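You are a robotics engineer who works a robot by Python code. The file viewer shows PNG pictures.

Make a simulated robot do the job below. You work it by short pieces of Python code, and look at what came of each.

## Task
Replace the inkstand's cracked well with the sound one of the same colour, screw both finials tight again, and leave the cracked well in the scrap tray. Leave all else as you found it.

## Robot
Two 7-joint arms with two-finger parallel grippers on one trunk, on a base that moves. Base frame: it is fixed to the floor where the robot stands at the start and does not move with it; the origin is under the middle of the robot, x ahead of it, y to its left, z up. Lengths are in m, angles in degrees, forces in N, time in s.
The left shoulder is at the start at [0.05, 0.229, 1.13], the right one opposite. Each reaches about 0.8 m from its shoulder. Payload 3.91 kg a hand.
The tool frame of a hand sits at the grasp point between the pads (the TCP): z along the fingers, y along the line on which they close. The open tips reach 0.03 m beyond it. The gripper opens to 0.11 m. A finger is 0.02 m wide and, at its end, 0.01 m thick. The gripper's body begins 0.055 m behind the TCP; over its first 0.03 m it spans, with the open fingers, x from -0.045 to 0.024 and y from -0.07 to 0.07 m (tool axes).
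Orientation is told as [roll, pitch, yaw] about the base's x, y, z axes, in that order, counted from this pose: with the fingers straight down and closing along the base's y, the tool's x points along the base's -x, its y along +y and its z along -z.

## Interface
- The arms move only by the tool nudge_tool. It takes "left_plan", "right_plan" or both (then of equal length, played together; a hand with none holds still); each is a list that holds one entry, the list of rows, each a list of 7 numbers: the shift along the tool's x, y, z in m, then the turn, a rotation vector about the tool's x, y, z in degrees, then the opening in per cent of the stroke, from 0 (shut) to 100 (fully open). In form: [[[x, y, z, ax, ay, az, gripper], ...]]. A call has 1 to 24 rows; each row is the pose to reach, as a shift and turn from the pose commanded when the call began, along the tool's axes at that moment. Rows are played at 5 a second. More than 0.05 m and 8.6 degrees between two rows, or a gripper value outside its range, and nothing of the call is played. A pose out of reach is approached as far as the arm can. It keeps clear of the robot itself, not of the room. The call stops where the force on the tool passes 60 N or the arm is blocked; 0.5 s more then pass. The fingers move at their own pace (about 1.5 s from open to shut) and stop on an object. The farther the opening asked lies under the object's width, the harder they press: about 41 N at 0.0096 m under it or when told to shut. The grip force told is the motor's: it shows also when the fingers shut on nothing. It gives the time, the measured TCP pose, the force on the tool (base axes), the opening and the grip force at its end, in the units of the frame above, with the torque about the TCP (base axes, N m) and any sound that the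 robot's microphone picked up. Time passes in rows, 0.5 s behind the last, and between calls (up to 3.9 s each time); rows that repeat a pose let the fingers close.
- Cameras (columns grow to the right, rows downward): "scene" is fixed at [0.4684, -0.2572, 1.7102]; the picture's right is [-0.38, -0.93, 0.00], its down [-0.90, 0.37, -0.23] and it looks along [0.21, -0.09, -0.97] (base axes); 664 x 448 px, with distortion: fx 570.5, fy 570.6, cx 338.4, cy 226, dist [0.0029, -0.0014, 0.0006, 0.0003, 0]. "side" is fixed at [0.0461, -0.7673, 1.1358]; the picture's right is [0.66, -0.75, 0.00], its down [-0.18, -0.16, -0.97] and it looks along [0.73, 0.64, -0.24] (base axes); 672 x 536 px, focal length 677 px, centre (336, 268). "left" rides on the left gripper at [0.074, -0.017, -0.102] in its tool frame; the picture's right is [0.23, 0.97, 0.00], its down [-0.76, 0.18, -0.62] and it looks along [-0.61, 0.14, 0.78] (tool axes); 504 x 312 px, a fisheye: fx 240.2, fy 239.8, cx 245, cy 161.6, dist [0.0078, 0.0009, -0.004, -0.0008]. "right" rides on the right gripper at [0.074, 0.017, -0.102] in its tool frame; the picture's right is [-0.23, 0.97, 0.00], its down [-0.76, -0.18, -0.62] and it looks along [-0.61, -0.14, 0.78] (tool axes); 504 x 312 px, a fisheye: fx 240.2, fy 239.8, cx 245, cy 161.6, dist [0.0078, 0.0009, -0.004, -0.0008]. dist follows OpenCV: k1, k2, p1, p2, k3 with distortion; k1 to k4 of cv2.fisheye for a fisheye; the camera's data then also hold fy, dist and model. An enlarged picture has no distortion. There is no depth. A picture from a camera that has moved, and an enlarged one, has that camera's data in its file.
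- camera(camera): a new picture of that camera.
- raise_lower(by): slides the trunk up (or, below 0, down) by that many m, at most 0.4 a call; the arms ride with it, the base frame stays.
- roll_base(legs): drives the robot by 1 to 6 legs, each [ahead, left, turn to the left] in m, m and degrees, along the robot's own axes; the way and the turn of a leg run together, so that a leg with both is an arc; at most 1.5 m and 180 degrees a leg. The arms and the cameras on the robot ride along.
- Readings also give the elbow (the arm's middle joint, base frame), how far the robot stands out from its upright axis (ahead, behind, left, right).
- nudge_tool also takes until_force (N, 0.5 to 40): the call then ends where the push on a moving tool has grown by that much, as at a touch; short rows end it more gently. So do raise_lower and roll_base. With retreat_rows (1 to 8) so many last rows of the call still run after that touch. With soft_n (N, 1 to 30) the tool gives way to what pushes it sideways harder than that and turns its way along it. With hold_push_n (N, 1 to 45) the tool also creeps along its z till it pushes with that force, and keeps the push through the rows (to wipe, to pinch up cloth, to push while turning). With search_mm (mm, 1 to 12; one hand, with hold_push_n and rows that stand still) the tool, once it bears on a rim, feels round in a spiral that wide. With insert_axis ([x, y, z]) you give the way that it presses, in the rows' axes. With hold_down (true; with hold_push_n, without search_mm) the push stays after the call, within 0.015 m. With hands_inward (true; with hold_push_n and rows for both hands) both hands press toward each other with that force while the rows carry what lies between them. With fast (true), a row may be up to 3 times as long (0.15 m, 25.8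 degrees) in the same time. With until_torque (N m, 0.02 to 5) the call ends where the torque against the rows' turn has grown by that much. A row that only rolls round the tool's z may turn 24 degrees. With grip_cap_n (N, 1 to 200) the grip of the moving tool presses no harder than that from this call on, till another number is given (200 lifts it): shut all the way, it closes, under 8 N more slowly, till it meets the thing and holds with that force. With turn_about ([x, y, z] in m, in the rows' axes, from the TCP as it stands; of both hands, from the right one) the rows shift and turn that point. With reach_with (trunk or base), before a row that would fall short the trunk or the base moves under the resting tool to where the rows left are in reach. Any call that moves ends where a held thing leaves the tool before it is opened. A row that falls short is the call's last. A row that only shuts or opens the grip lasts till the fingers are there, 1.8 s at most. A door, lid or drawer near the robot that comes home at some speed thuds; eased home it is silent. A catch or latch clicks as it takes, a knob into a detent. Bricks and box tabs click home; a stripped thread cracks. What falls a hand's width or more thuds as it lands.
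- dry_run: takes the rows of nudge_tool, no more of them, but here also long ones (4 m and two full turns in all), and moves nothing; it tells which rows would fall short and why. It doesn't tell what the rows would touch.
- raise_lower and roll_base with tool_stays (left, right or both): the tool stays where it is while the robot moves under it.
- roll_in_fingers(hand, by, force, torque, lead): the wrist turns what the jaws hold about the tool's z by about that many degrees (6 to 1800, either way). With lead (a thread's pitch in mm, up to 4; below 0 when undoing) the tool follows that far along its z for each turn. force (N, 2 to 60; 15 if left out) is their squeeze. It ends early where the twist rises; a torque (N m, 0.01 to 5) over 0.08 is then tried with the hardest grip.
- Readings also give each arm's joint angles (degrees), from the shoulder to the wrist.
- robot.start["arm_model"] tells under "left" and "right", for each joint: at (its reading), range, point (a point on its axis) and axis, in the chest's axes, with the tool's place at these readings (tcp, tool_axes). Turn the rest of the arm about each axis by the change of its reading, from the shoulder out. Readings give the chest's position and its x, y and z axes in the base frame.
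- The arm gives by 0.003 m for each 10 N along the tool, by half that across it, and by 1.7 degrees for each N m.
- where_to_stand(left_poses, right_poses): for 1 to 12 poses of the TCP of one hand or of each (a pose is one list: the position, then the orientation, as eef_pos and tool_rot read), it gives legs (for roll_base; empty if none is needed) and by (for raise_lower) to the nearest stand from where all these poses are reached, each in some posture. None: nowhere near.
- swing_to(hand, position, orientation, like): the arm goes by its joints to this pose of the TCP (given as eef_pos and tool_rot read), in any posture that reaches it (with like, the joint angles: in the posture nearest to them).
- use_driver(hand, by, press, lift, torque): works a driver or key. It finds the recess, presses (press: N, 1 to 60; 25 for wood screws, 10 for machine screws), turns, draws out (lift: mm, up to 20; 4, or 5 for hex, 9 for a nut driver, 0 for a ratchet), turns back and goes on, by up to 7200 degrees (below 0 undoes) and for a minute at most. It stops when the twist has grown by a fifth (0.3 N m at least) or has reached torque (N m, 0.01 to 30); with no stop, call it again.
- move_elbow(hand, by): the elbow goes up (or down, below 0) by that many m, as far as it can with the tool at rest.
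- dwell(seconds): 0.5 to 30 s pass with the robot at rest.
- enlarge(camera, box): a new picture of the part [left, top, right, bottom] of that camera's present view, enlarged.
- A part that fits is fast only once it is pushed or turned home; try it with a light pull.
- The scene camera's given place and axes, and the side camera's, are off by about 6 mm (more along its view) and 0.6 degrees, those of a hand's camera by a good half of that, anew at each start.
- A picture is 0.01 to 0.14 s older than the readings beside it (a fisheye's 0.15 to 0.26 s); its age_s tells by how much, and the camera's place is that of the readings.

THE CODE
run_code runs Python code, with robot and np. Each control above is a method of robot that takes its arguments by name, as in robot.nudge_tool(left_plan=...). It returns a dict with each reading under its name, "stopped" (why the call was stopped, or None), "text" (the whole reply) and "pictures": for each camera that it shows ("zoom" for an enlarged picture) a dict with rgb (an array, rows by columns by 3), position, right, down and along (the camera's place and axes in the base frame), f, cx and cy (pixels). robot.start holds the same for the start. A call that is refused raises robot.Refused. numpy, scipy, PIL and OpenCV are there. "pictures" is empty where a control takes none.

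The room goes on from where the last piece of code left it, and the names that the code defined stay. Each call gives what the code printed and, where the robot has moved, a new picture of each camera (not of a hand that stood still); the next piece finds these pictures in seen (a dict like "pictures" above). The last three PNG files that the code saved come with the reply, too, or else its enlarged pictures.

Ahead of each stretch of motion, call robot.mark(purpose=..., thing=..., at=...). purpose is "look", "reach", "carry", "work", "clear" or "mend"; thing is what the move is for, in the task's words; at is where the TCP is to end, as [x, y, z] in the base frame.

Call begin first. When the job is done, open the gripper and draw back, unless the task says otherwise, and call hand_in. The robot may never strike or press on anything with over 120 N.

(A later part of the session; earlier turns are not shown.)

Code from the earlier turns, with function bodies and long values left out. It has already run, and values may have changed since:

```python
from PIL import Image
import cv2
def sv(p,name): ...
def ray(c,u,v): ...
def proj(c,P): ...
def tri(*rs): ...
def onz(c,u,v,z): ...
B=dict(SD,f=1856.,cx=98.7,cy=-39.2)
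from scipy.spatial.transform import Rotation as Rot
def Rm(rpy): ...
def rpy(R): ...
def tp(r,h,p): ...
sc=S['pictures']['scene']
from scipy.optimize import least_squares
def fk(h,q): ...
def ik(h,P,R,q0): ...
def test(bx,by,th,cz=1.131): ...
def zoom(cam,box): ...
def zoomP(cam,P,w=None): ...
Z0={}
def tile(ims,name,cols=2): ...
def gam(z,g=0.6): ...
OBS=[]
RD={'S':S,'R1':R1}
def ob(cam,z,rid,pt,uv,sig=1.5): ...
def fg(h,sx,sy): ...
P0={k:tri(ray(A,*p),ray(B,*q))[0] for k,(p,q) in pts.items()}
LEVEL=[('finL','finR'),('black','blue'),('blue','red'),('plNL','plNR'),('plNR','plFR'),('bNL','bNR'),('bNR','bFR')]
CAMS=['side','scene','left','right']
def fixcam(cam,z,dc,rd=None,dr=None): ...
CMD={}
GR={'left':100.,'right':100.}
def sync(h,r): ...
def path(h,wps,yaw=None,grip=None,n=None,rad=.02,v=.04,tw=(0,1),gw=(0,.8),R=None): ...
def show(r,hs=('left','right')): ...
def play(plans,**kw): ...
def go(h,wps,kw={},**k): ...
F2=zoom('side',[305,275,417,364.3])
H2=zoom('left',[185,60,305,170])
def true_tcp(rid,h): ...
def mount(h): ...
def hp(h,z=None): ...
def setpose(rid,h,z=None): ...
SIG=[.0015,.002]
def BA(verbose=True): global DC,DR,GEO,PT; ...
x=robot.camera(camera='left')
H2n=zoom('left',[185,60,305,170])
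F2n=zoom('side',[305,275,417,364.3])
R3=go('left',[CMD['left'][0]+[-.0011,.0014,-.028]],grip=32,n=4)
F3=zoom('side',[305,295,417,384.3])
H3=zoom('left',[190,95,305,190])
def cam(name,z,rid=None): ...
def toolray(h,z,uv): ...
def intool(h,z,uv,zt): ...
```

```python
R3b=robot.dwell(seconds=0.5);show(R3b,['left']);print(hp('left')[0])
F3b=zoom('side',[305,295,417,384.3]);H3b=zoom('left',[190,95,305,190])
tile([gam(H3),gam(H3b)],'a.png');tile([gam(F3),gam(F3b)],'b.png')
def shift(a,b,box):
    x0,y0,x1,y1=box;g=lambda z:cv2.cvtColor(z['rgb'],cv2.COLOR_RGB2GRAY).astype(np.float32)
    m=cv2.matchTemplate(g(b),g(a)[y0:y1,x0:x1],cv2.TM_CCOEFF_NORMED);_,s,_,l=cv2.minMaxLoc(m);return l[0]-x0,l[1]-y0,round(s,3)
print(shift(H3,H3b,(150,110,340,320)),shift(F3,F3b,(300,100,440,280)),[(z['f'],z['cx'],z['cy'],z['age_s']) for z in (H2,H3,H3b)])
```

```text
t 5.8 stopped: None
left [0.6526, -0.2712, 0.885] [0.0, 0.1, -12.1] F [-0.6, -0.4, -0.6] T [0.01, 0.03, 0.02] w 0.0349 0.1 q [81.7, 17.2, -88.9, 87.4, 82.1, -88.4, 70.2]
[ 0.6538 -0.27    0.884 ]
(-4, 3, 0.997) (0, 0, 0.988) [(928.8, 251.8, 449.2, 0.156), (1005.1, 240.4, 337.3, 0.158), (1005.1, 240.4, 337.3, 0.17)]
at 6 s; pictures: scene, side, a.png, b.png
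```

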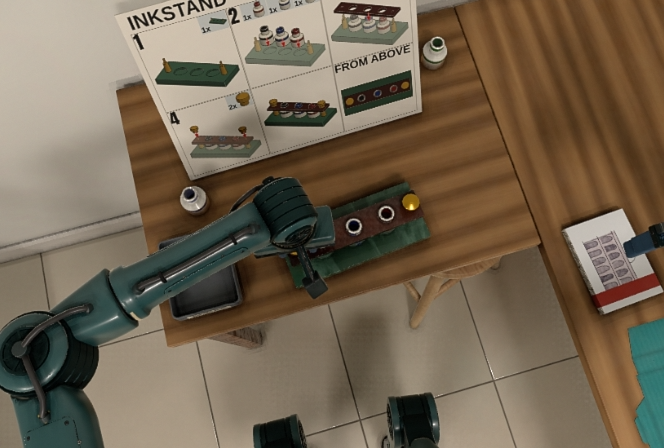

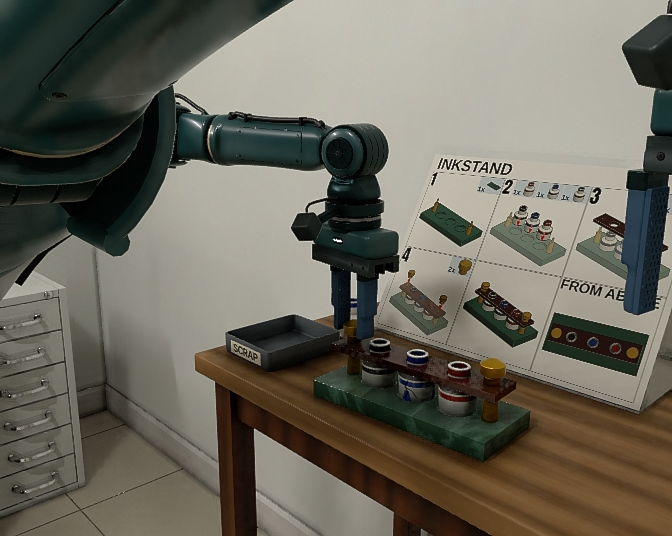

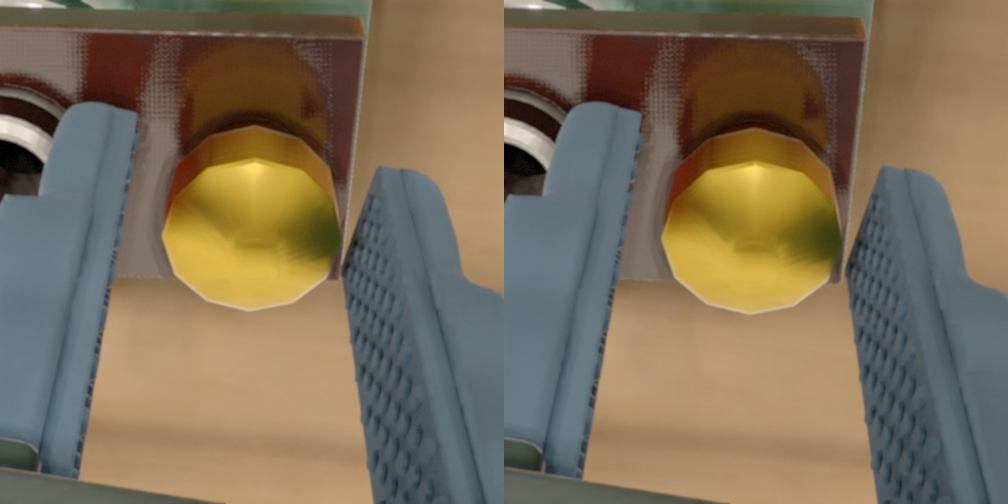

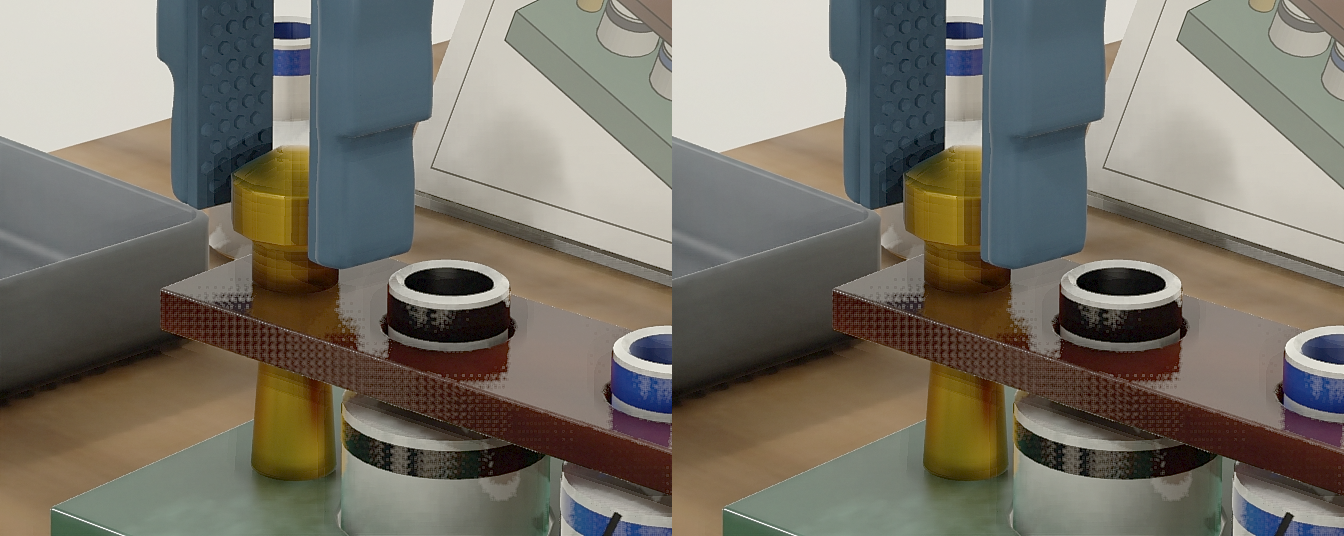

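```python
OBS[:]=[o for o in OBS if not(o[0]=='left' and o[2] in('R2','R3') and isinstance(o[3],str))]
ob('left',H3b,'R3','rimL',(247.5,236),1.5);ob('left',H3b,'R3','plNL',(361,41),2)
BA(False);d=PT['rimL']-true_tcp('R3','left');print(d,DC['left'],DC['side'],GEO)
robot.mark(purpose='work',thing='left finial',at=[.654,-.2705,.884])
R4=go('left',[CMD['left'][0]+[.0014,.0002,0]],grip=20,n=3,gw=(.3,1))
print(robot.dwell.__doc__)
```

```text
[ 0.0017  0.0004 -0.0203] [-0.0006 -0.0002 -0.0049  0.0035 -0.0012 -0.0004] [ 0.0034  0.0016 -0.0024 -0.0016 -0.0008 -0.0034] [-0.0002  0.0009  0.    ]
t 6.9 stopped: None
left [0.6549, -0.2705, 0.8849] [0.2, 0.0, -12.1] F [-1.5, 2.3, 0.0] T [0.01, -0.01, -0.01] w 0.0256 13.9 q [81.7, 17.2, -88.9, 87.3, 82.2, -88.5, 70.1]
>> left joints allow a turn about the tool's z of: [240.0, -100.0]
None
at 7 s; pictures: scene, left, side
```

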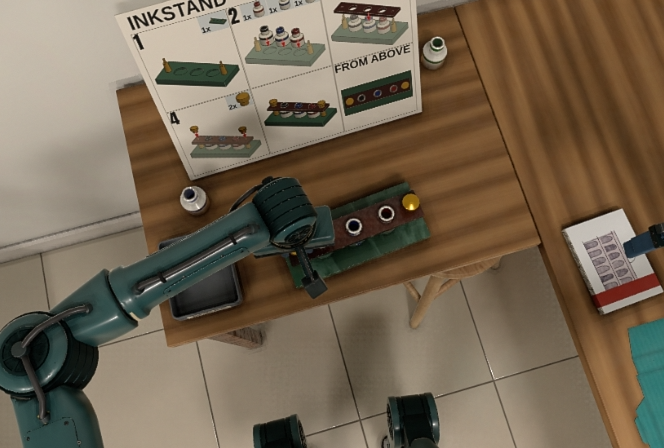

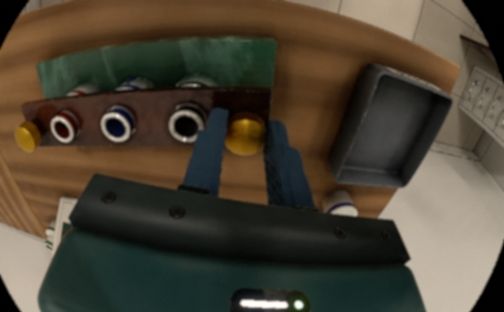

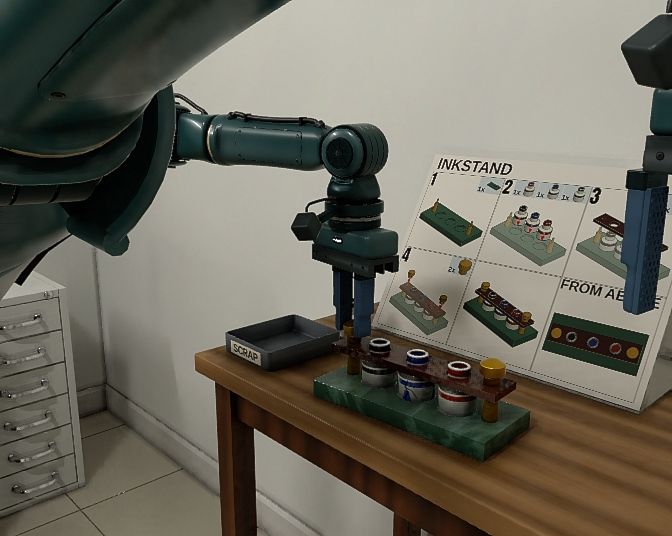

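```python
R5=robot.roll_in_fingers(hand='left',by=-360,force=20,torque=0.6,lead=-1.0)
show(R5,['left']);print(hp('left')[0])
F5=zoom('side',[305,295,417,384.3]);H5=zoom('left',[190,95,305,190])
tile([gam(F3b),gam(F5)],'a.png');tile([gam(H3b),gam(H5)],'b.png')
print(shift(F3b,F5,(140,270,260,380)),shift(F3b,F5,(30,460,200,535)))
```

```text
t 36.1 stopped: None
left [0.6571, -0.2701, 0.8861] [0.0, -0.1, -12.1] F [-0.2, -0.4, -0.2] T [-0.01, -0.02, 0.02] w 0.0396 0.0 q [68.4, 15.0, -70.8, 87.1, 68.0, -101.4, 66.3]
>> fingers rolled: -360.0 | strokes: 3
[ 0.6565 -0.2698  0.8857]
(0, 0, 0.957) (0, 0, 0.988)
at 36 s; pictures: scene, left, side, a.png, b.png
```

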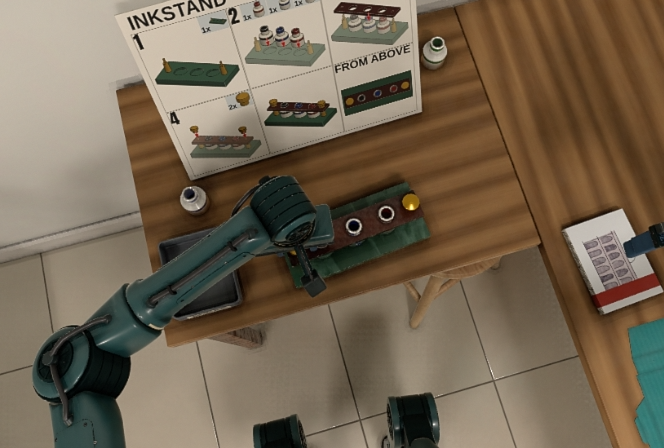

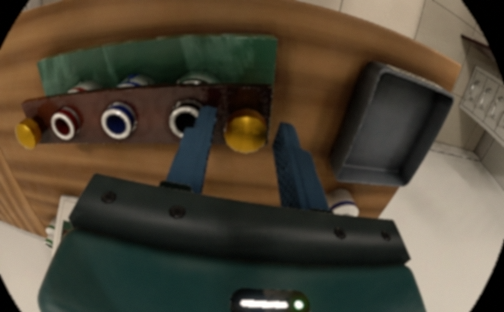

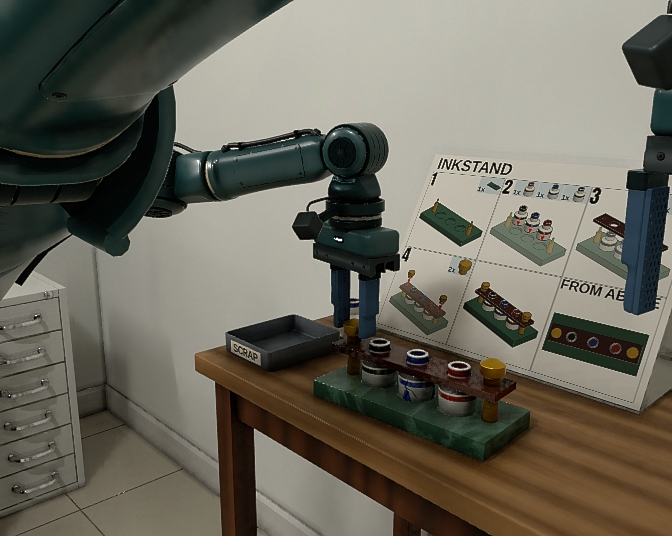

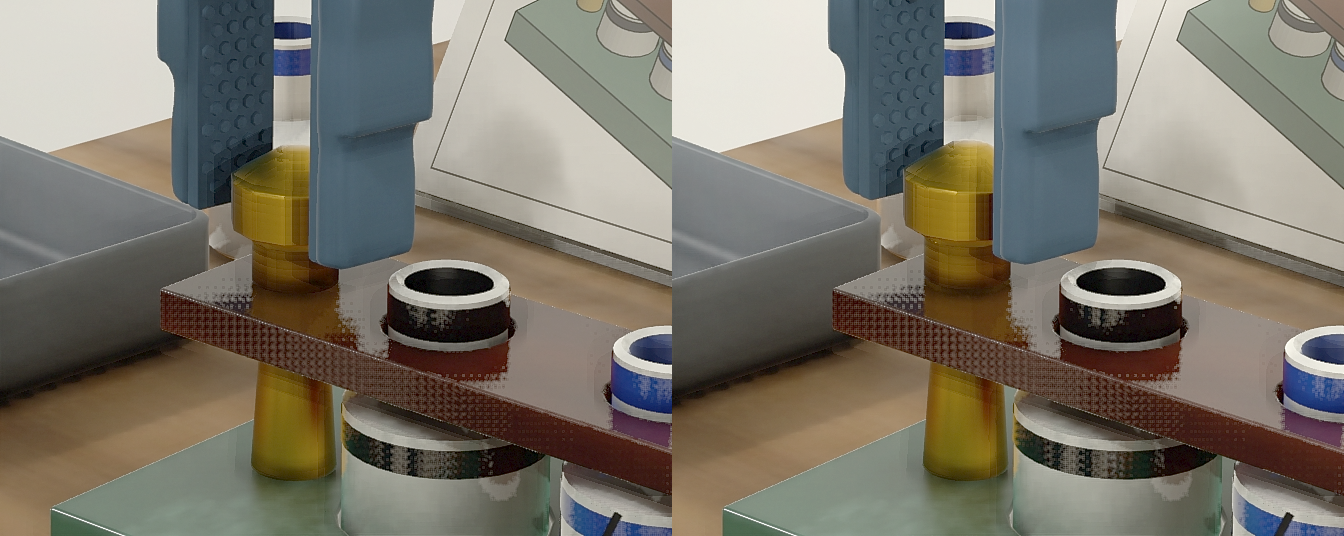

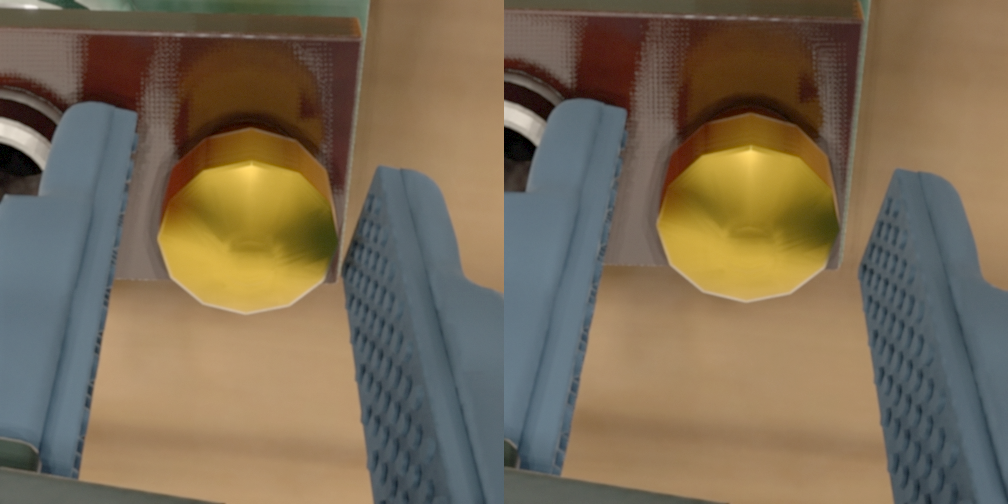

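```python
R6=robot.roll_in_fingers(hand='left',by=-1800,force=15,lead=-1.0)
show(R6,['left']);print(hp('left')[0])
F6=zoom('side',[305,295,417,384.3]);H6=zoom('left',[190,95,305,190])
tile([gam(F5),gam(F6)],'a.png');tile([gam(H5),gam(H6)],'b.png')
print(shift(F3b,F6,(140,270,260,380)),shift(F3b,F6,(30,460,200,535)))
```

```text
t 109.5 stopped: None
left [0.6559, -0.2704, 0.8888] [0.8, -0.2, 79.2] F [-0.2, 0.5, 0.4] T [-0.01, 0.01, 0.01] w 0.0405 0.1 q [58.7, 9.7, -56.2, 86.3, 55.3, -112.1, 151.7]
>> fingers rolled: -990.0 | strokes: 7
[ 0.656  -0.2689  0.8876]
(0, 0, 0.854) (0, 0, 0.979)
at 110 s; pictures: scene, left, side, a.png, b.png
```

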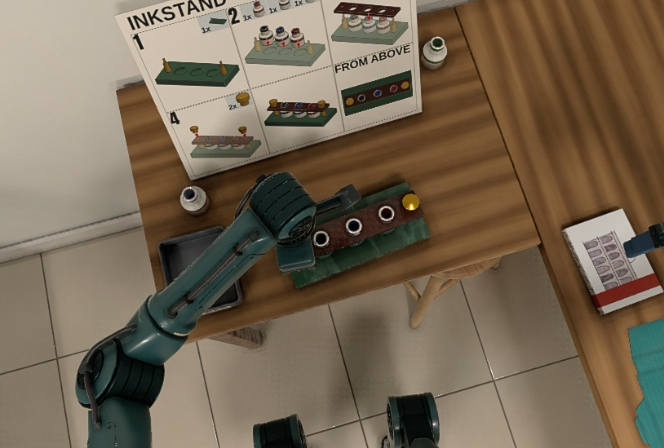

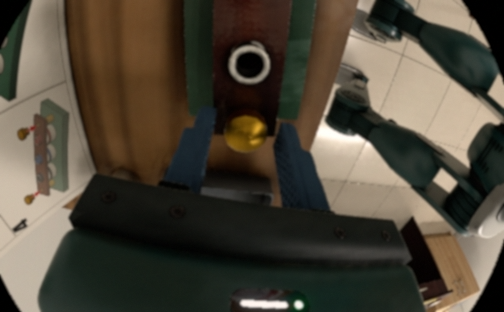

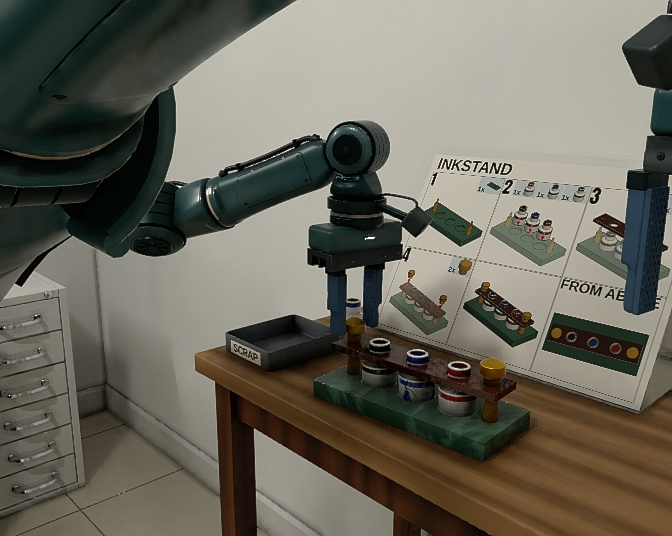

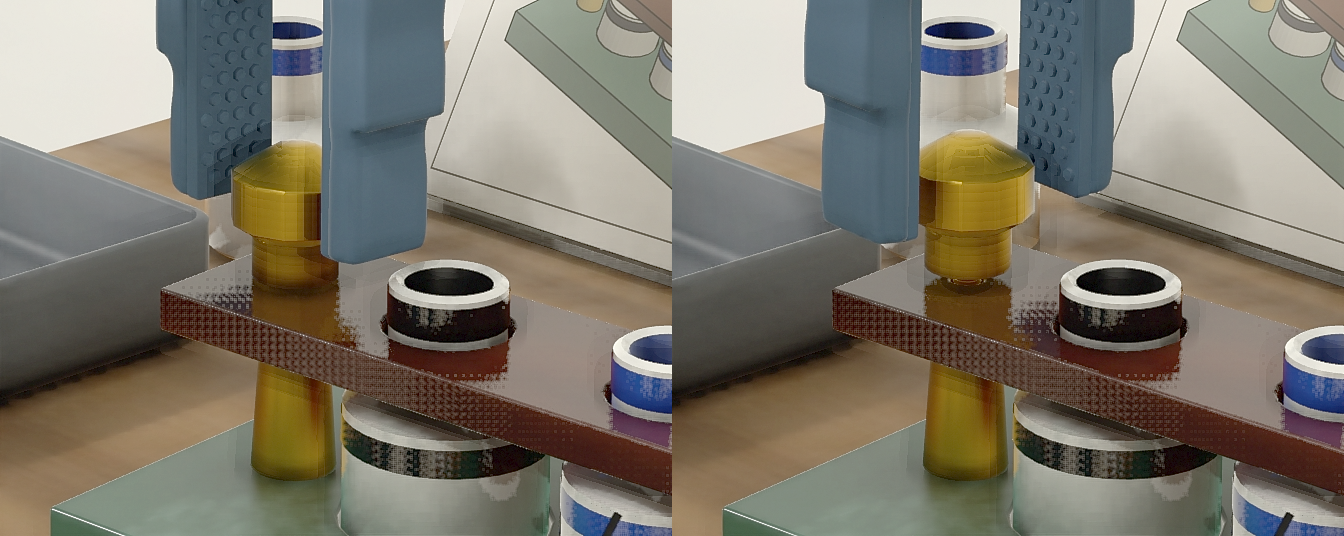

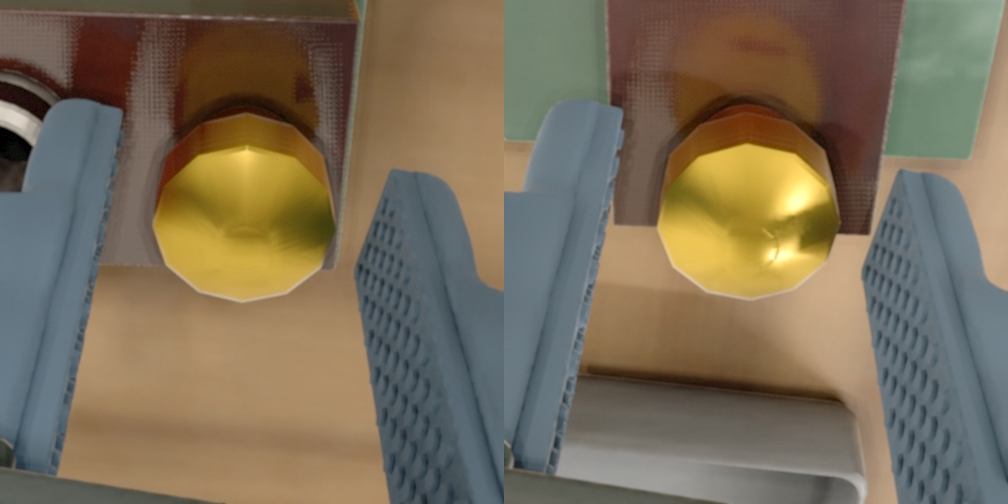

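```python
print(R6['text']);print([k for k in R6.keys()])
cs=cam('side',F6)
def zat(c,uv,xy):
    o,d=ray(c,*uv);t=(np.array(xy)-o[:2])@d[:2]/(d[:2]@d[:2]);return (o+t*d)
for F,uv in ((F3b,(293,145.5)),(F5,(294,141)),(F6,(295,130))): print(zat(cam('side',F),uv,PT['rimL'][:2]))
Image.fromarray(gam(F6)[100:320,200:400]).resize((800,880),Image.BICUBIC).save('a.png')
```

```text
clock: 109.5
left_eef_pos: [0.6559, -0.2704, 0.8888]
left_tool_rot: [0.8, -0.2, 79.2]
left_force: [-0.2, 0.5, 0.4]
left_mean force: [-0.06, -0.23, 0.18]
left_torque: [-0.01, 0.01, 0.01]
left_grip_width: 0.0405
left_finger_force: 0.1
left_joint angles: [58.7, 9.7, -56.2, 86.3, 55.3, -112.1, 151.7]
left_elbow: [0.558, -0.0044, 0.9777]
right_eef_pos: [0.4486, -0.7117, 1.0404]
right_tool_rot: [0.0, -0.1, -12.0]
right_force: [-0.3, -0.2, 0.4]
right_mean force: [-0.08, -0.26, -0.12]
right_torque: [-0.01, -0.01, 0.02]
right_grip_width: 0.11
right_finger_force: 0.1
right_joint angles: [-1.5, 104.7, 9.2, 107.3, 106.3, -92.7, 19.0]
right_elbow: [0.1478, -0.7304, 1.2072]
trunk travel left (down, up): [-0.349, 0.154]
robot x, y, heading: [0.1897, -0.2011, -11.9]
stands out: [0.53, 0.295, 0.333, 0.593]
chest position: [0.1884, -0.1986, 1.1287]
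chest axes: [[0.9778, -0.2095, 0.0], [0.2095, 0.9778, 0.0], [0.0, 0.0, 1.0]]
fingers rolled: -990.0
strokes: 7
['stopped', 'text', 'clock', 'left_eef_pos', 'left_tool_rot', 'left_force', 'left_mean force', 'left_torque', 'left_grip_width', 'left_finger_force', 'left_joint angles', 'left_elbow', 'right_eef_pos', 'right_tool_rot', 'right_force', 'right_mean force', 'right_torque', 'right_grip_width', 'right_finger_force', 'right_joint angles', 'right_elbow', 'trunk travel left (down, up)', 'robot x, y, heading', 'stands out', 'chest position', 'chest axes', 'fingers rolled', 'strokes', 'pictures']
[ 0.6548 -0.2698  0.8713]
[ 0.6549 -0.2699  0.8723]
[ 0.655  -0.27    0.8747]
at 110 s; pictures: a.png
```

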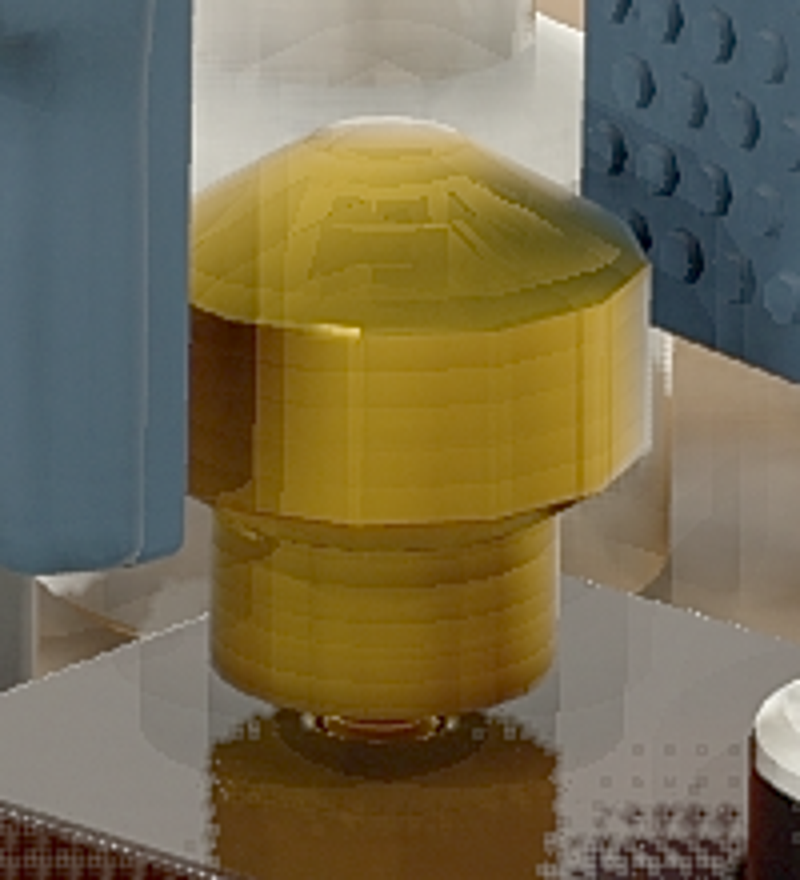

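```python
print(rpy(hp('left')[1]))
R7=robot.roll_in_fingers(hand='left',by=-1800,force=15,lead=-1.0)
show(R7,['left']);print(hp('left')[0],rpy(hp('left')[1]),R7['left_elbow'])
F7=zoom('side',[305,295,417,384.3]);H7=zoom('left',[190,95,305,190])
tile([gam(F6),gam(F7)],'a.png');tile([gam(H6),gam(H7)],'b.png')
print(shift(F3b,F7,(140,270,260,380)),shift(F3b,F7,(30,460,200,535)))
```

```text
[ 0.7767 -0.1258 79.2161]
t 126.4 stopped: it has come off its thread and is still held
left [0.6564, -0.2721, 0.8927] [0.9, -0.1, 79.2] F [-0.4, 0.3, -1.1] T [0.02, 0.0, -0.02] w 0.0257 12.0 q [59.0, 9.3, -55.6, 86.1, 55.4, -112.9, 151.6]
>> fingers rolled: -180.0 | strokes: 2 | stopped: it has come off its thread and is still held
[ 0.6556 -0.2706  0.8924] [ 0.8965 -0.2389 79.0806] [0.5593, -0.0091, 0.9792]
(0, 0, 0.806) (0, 0, 0.98)
at 126 s; pictures: scene, left, side, a.png, b.png
```

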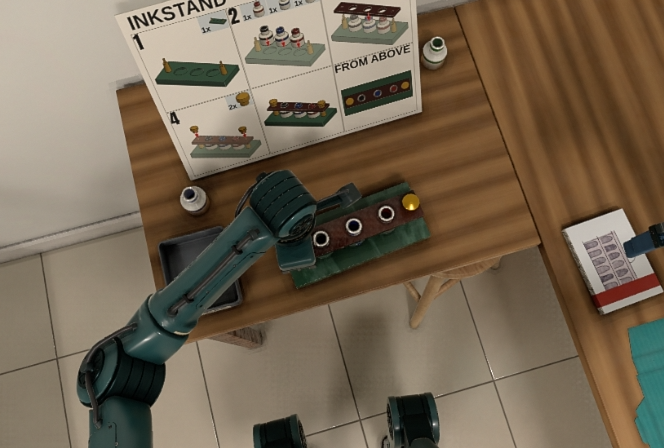

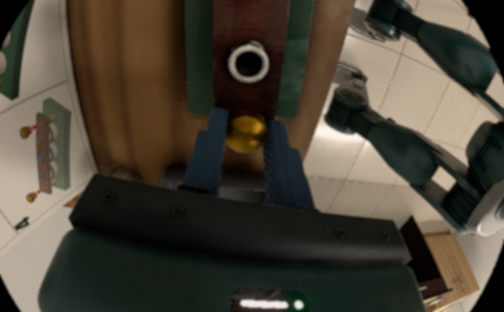

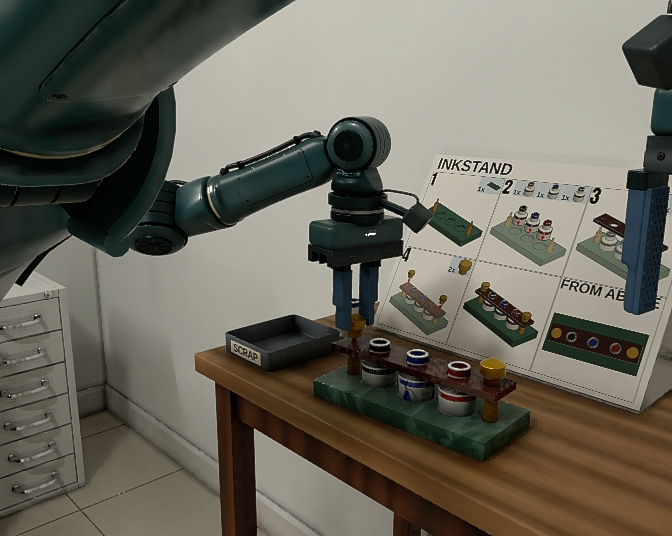

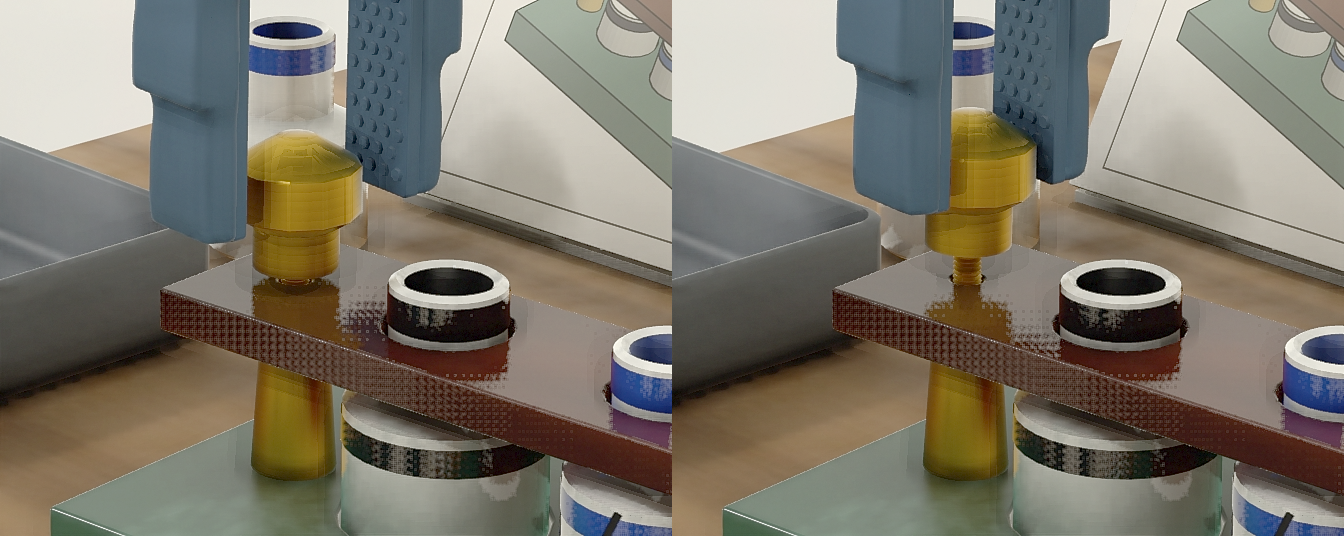

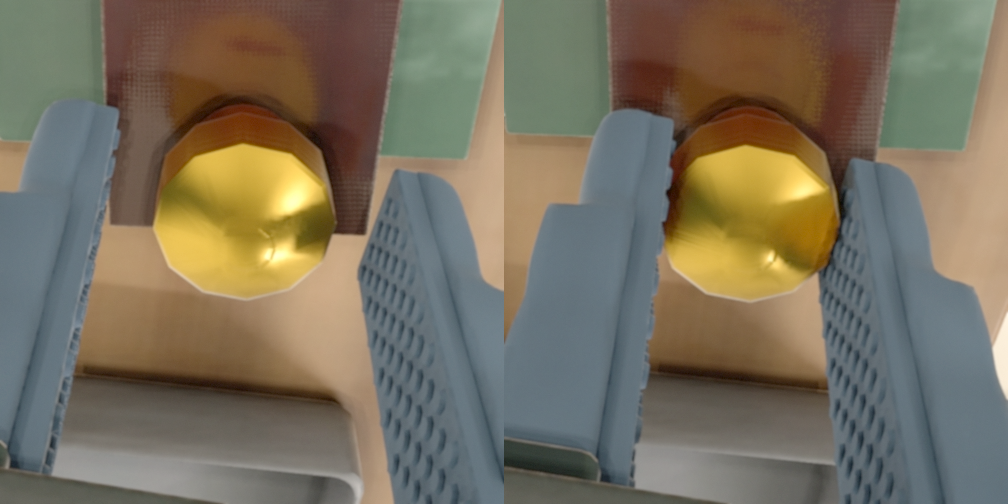

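```python
cB=cam('side',B);print('table',zat(cB,(504,492),PT['bNR'][:2]),zat(cB,(37,309),PT['bNL'][:2]))
csc=cam('scene',sc)
for k,p in [('trayNL',(172,321)),('trayNR',(243,301)),('trayFL',(157,243)),('trayFR',(225,225))]: print(k,onz(csc,*p,.805))
c7=cam('side',F7);print('apex',zat(c7,(296,108),PT['rimL'][:2]),'stem bottom near edge',zat(c7,(297,257),PT['rimL'][:2]-np.array([.775,.632])*.0088))
print('spare',tri(ray(cam('scene',Z0['scene','spare']),*proj(Z0['scene','spare'],onz(sc,189.5,191.8,.84))),ray(cam('side',F6),292,30)))
sv(Z0['scene','spare'],'a.png');Image.fromarray(gam(zoom('side',[300,280,412,369.3]))).save('b.png')
```

```text
table [ 0.6035 -0.4825  0.7814] [ 0.6061 -0.247   0.7808]
trayNL [ 0.6286 -0.0468  0.805 ]
trayNR [ 0.6166 -0.1609  0.805 ]
trayFL [ 0.7575 -0.0629  0.805 ]
trayFR [ 0.7449 -0.1754  0.805 ]
apex [ 0.6551 -0.2702  0.8794] stem bottom near edge [ 0.6486 -0.2762  0.8504]
spare (array([ 0.8083, -0.143 ,  0.8357]), [np.float64(0.0005116572086317592), np.float64(0.0005116572086314005)])
at 126 s; pictures: a.png, b.png
```

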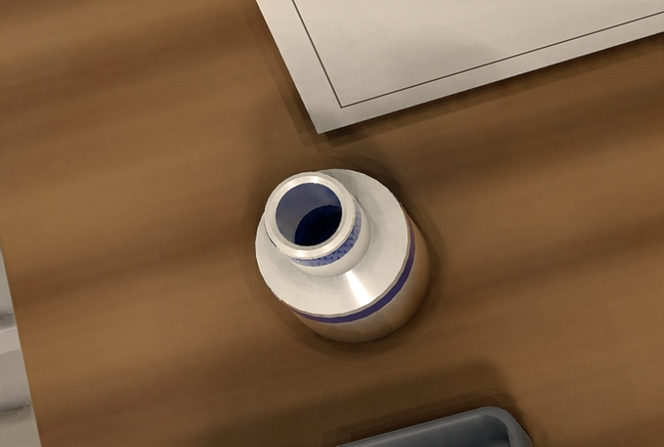

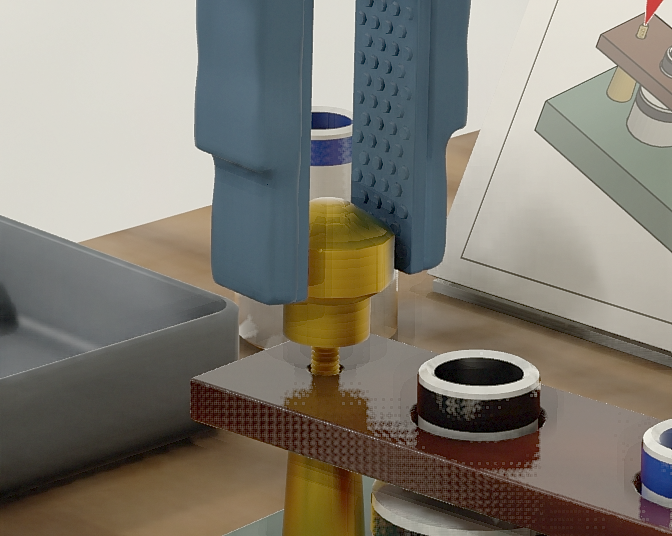

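```python
CMD['left']=(np.array([.6556,-.2711,.8925]),Rm([0,0,79.1]));GR['left']=20.
p=path('left',[[.6556,-.2711,.915],[.66,-.207,.915],[.66,-.207,.829]],yaw=-12,tw=(.15,.85),rad=.015)
print(len(p[0]),robot.dry_run(left_plan=[p[0]])['text'])
robot.mark(purpose='carry',thing='left finial',at=[.66,-.207,.823])
R8=play({'left':p});print(hp('left')[0],R8['left_elbow'])
F8=zoomP('side',(.66,-.207,.805));Image.fromarray(gam(F8)).save('a.png')
```

```text
16 every row is in reach
t 130.0 stopped: None
left [0.6608, -0.2079, 0.83] [0.6, 0.8, -12.1] F [0.9, -0.5, -0.4] T [-0.03, -0.01, 0.0] w 0.0257 12.4 q [69.1, 26.6, -81.6, 92.2, 71.9, -90.2, 64.4]
>> left joints allow a turn about the tool's z of: [240.0, -110.0]
[ 0.6611 -0.2068  0.8307] [0.5743, 0.0776, 1.0301]
at 130 s; pictures: scene, left, side, a.png
```

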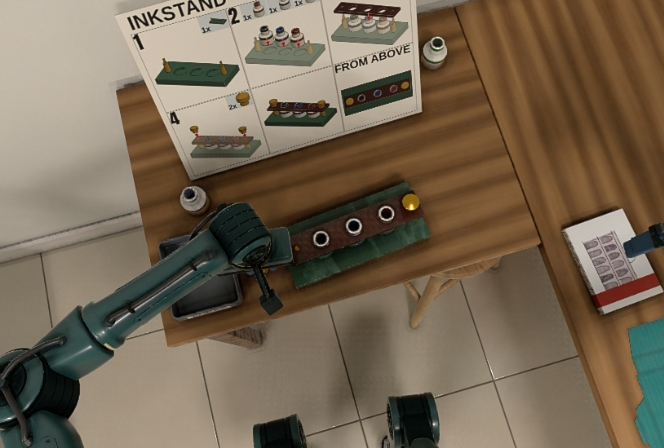

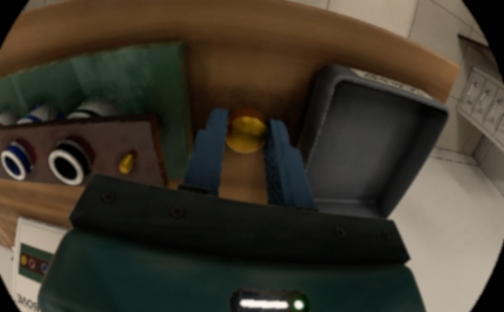

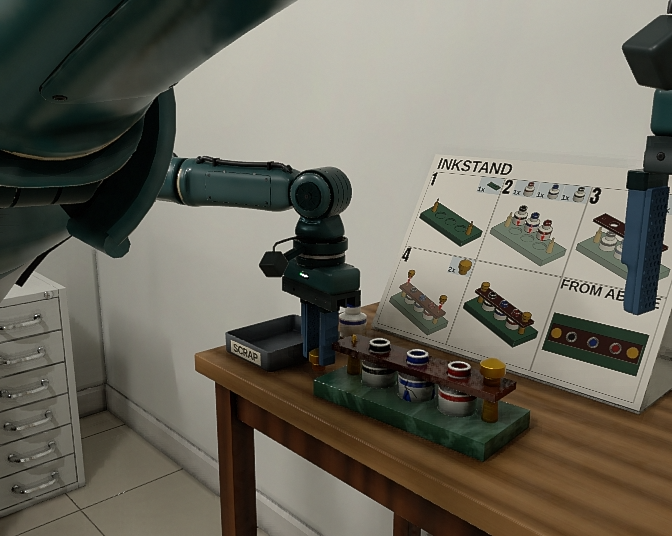

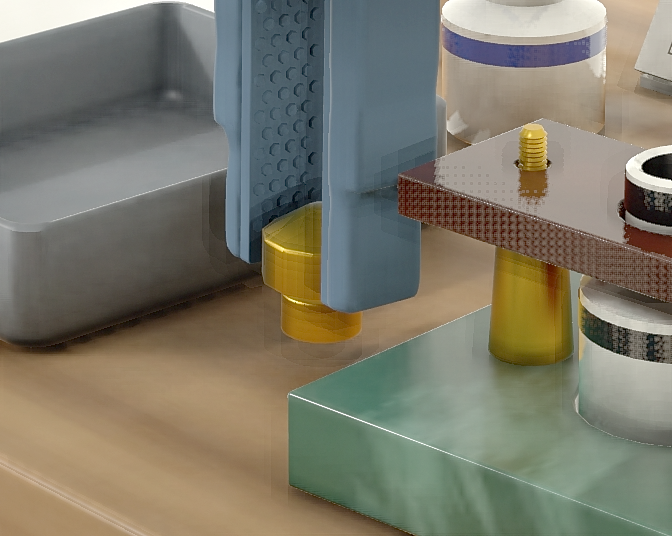

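```python
def resync(h,r):
    P,R=hp(h);P2=np.array(r[h+'_eef_pos']);R2_=Rm(r[h+'_tool_rot'])
    CMD[h]=((P+P2)/2,Rot.from_matrix([R,R2_]).mean().as_matrix());print('sync',h,CMD[h][0],rpy(CMD[h][1]))
resync('left',R8)
R9=go('left',[CMD['left'][0]+[0,0,-.011]],yaw=-12,n=6,tw=(0,.34),kw=dict(until_force=2.5));resync('left',R9)
F9=zoomP('side',(.66,-.207,.805));Image.fromarray(gam(F9)).save('a.png')
```

```text
sync left [ 0.6609 -0.2074  0.8304] [  0.5277   0.7933 -12.0593]
t 131.8 stopped: stopped in row 6 (left hand): the force on the tool changed by as much as was asked; the commanded pose now lies on the row's line, as far along as the tool got
left [0.6602, -0.2068, 0.8217] [-0.3, 0.1, -12.0] F [-0.6, -0.6, 0.3] T [-0.03, 0.02, -0.01] w 0.0257 12.3 q [68.1, 27.3, -81.8, 92.8, 70.6, -88.6, 64.4]
>> left joints allow a turn about the tool's z of: [240.0, -110.0] | stopped in row 6 (left hand): the force on the tool changed by as much as was asked; the commanded pose now lies on the row's line, as far along as the tool got
sync left [ 0.6598 -0.2063  0.8219] [ -0.3083   0.0089 -12.0103]
at 132 s; pictures: scene, left, side, a.png
```

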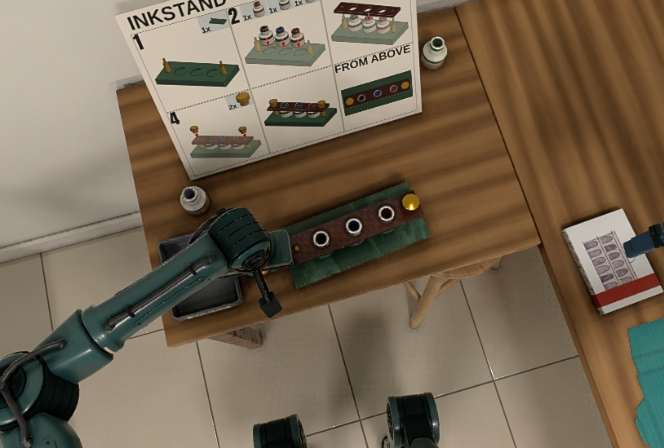

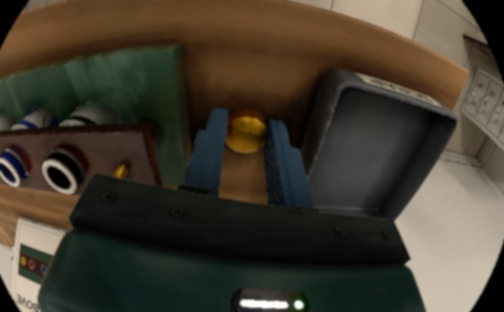

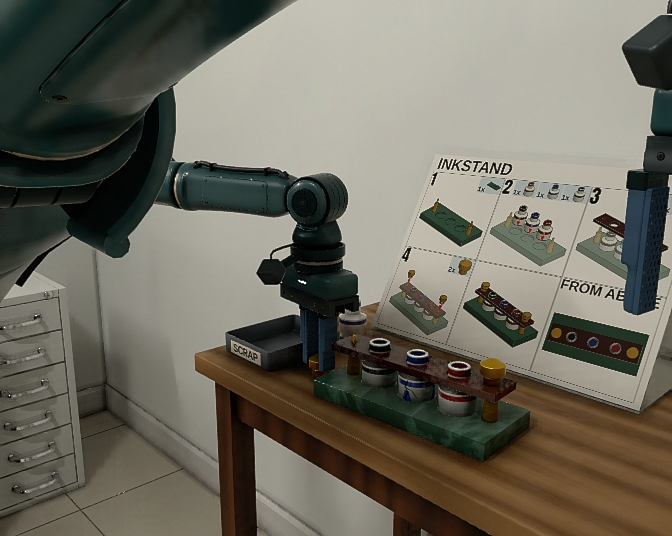

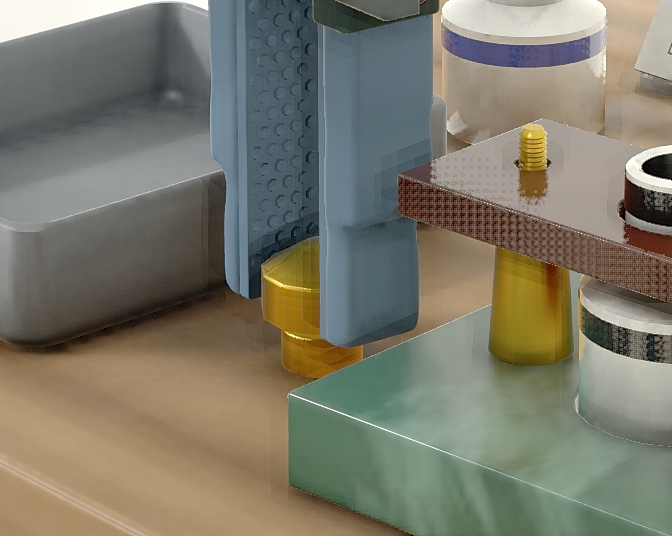

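```python
PARK_L=CMD['left'][0].copy()
resync('right',R9)
fr=PT['rimR'].copy();print(fr)
pr=path('right',[[fr[0],fr[1],.96],[fr[0],fr[1],.912]],yaw=-12,grip=36,rad=.04)
print(len(pr[0]),robot.dry_run(right_plan=[pr[0]])['text'])
Cx=np.array(R9['chest axes']).T;co=np.array(R9['chest position'])
def ikb(h,P,yaw,q0):
    q,e=ik(h,Cx.T@(np.array(P)-co),Cx.T@Rm([0,0,yaw]),np.array(q0,float));return q.round(1),round(e,2),(Cx@fk(h,q)[2][3]+co).round(3)
for q0 in ([80,30,-85,90,85,-90,30],[95,30,-100,90,95,-80,30],[110,30,-115,90,110,-70,30]):
    print(ikb('right',[fr[0],fr[1],.912],-12,q0),ikb('right',[.6535,-.365,.865],90,q0))
```

```text
sync right [ 0.4485 -0.7127  1.0405] [ -0.0058  -0.0742 -12.0275]
[ 0.654  -0.46    0.8645]
13 right hand would fall short: row 11, 12, 13 (row 11: joint 1, 2 at its end (1 is at the shoulder); short by 0.019 m and 0.0 degrees; another posture of the arm reaches the last pose; with reach_with the robot looks for a place from which the rows are in reach)
(array([ 82.3,  34.2, -83.6,  88.1,  83.5, -91.8,  53.3]), np.float64(0.0), array([ 0.416, -0.643,  1.095])) (array([ 80.8,  21.8, -90.4,  85.6,  81.7, -85.6, -38. ]), np.float64(0.0), array([ 0.454, -0.589,  1.081]))
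(array([  95.1,   33.7, -102.2,   88.1,   94.6,  -80.8,   53.5]), np.float64(0.0), array([ 0.419, -0.642,  1.148])) (array([  89.7,   20.8, -102.9,   85.6,   90.7,  -77. ,  -37.4]), np.float64(0.0), array([ 0.46 , -0.585,  1.122]))
(array([ 108. ,   29.3, -121.6,   88.1,  107.6,  -68.8,   51.1]), np.float64(0.0), array([ 0.423, -0.623,  1.205])) (array([  98.5,   17.9, -115.6,   85.6,  100.5,  -68. ,  -38.3]), np.float64(0.0), array([ 0.465, -0.572,  1.164]))
at 132 s; pictures: scene, side
```

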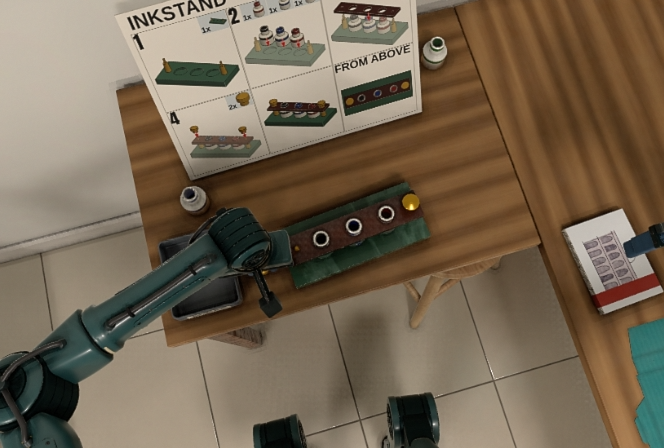

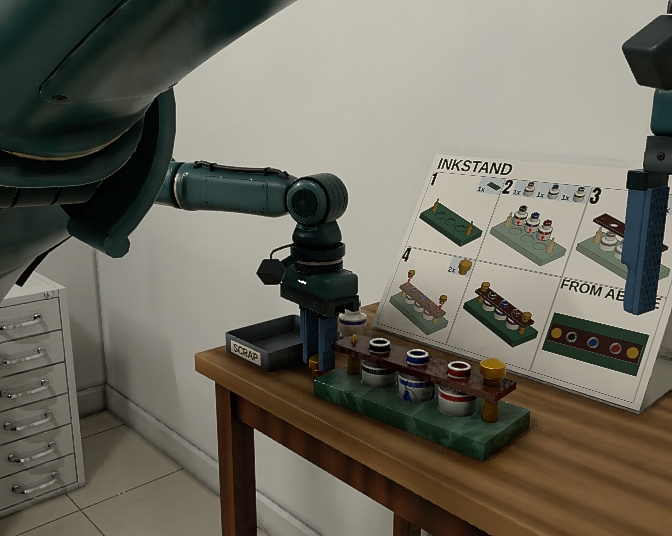

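```python
def seq(h,*segs):
    # chain several path() segments into one plan
    keep=(CMD[h],GR[h]);P0_,Ra=CMD[h];rows=[]
    for wps,k in segs:
        Pa,Rs=CMD[h];rr,end=path(h,wps,**k)
        for w in rr:
            P=Pa+Rs@np.array(w[:3]);R=Rs@Rot.from_rotvec(w[3:6],degrees=True).as_matrix()
            rows.append([*map(float,Ra.T@(P-P0_)),*map(float,Rot.from_matrix(Ra.T@R).as_rotvec(degrees=True)),w[6]])
        CMD[h]=end[:2];GR[h]=end[2]
    CMD[h],GR[h]=keep
    return rows,end
c=CMD['left'][0]
robot.mark(purpose='clear',thing='left finial',at=[.66,-.19,.93])
R10=play({'left':seq('left',([c],dict(grip=33,n=2,gw=(0,.5))),([[c[0],c[1],.89],[.66,-.19,.93]],dict(yaw=-12,rad=.03)))})
qa=np.array(R10['right_joint angles']);qb=ikb('right',[.645,-.465,.975],-12,[97,34,-100,88,97,-88,53]);print(qb)
for t in np.linspace(0,1,9):
    p,R,pp=fk('right',qa+(qb[0]-qa)*t);print((Cx@p+co).round(3),rpy(Cx@R).round(0),(Cx@pp[3]+co).round(2))
F10=zoomP('side',(.66,-.207,.805));Image.fromarray(gam(F10)).save('a.png')
S10=zoomP('scene',(.657,-.24,.82));sv(S10,'b.png')
```

```text
t 133.7 stopped: None
left [0.6591, -0.1899, 0.9313] [0.2, 0.3, -12.1] F [-0.5, -0.8, -0.1] T [-0.02, 0.01, 0.02] w 0.0365 0.0 q [76.6, 30.4, -74.3, 99.2, 79.9, -100.6, 66.4]
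>> left joints allow a turn about the tool's z of: [240.0, -110.0]
(array([100. ,  36. , -97.6,  90.4,  98.1, -88.2,  53.7]), np.float64(0.0), array([ 0.408, -0.65 ,  1.171]))
[ 0.447 -0.712  1.04 ] [  0.   0. -12.] [ 0.15 -0.73  1.21]
[ 0.446 -0.718  1.005] [  8.   0. -20.] [ 0.14 -0.74  1.16]
[ 0.462 -0.701  0.971] [ 16.   2. -24.] [ 0.15 -0.74  1.12]
[ 0.493 -0.667  0.944] [ 21.   5. -25.] [ 0.18 -0.74  1.08]
[ 0.531 -0.621  0.931] [ 24.   7. -23.] [ 0.23 -0.73  1.06]
[ 0.568 -0.569  0.93 ] [ 23.   8. -19.] [ 0.28 -0.72  1.06]
[ 0.599 -0.521  0.939] [ 19.   7. -15.] [ 0.33 -0.71  1.08]
[ 0.624 -0.484  0.954] [ 11.   5. -13.] [ 0.38 -0.68  1.12]
[ 0.645 -0.465  0.975] [  0.  -0. -12.] [ 0.41 -0.65  1.17]
at 134 s; pictures: scene, left, side, a.png, b.png
```

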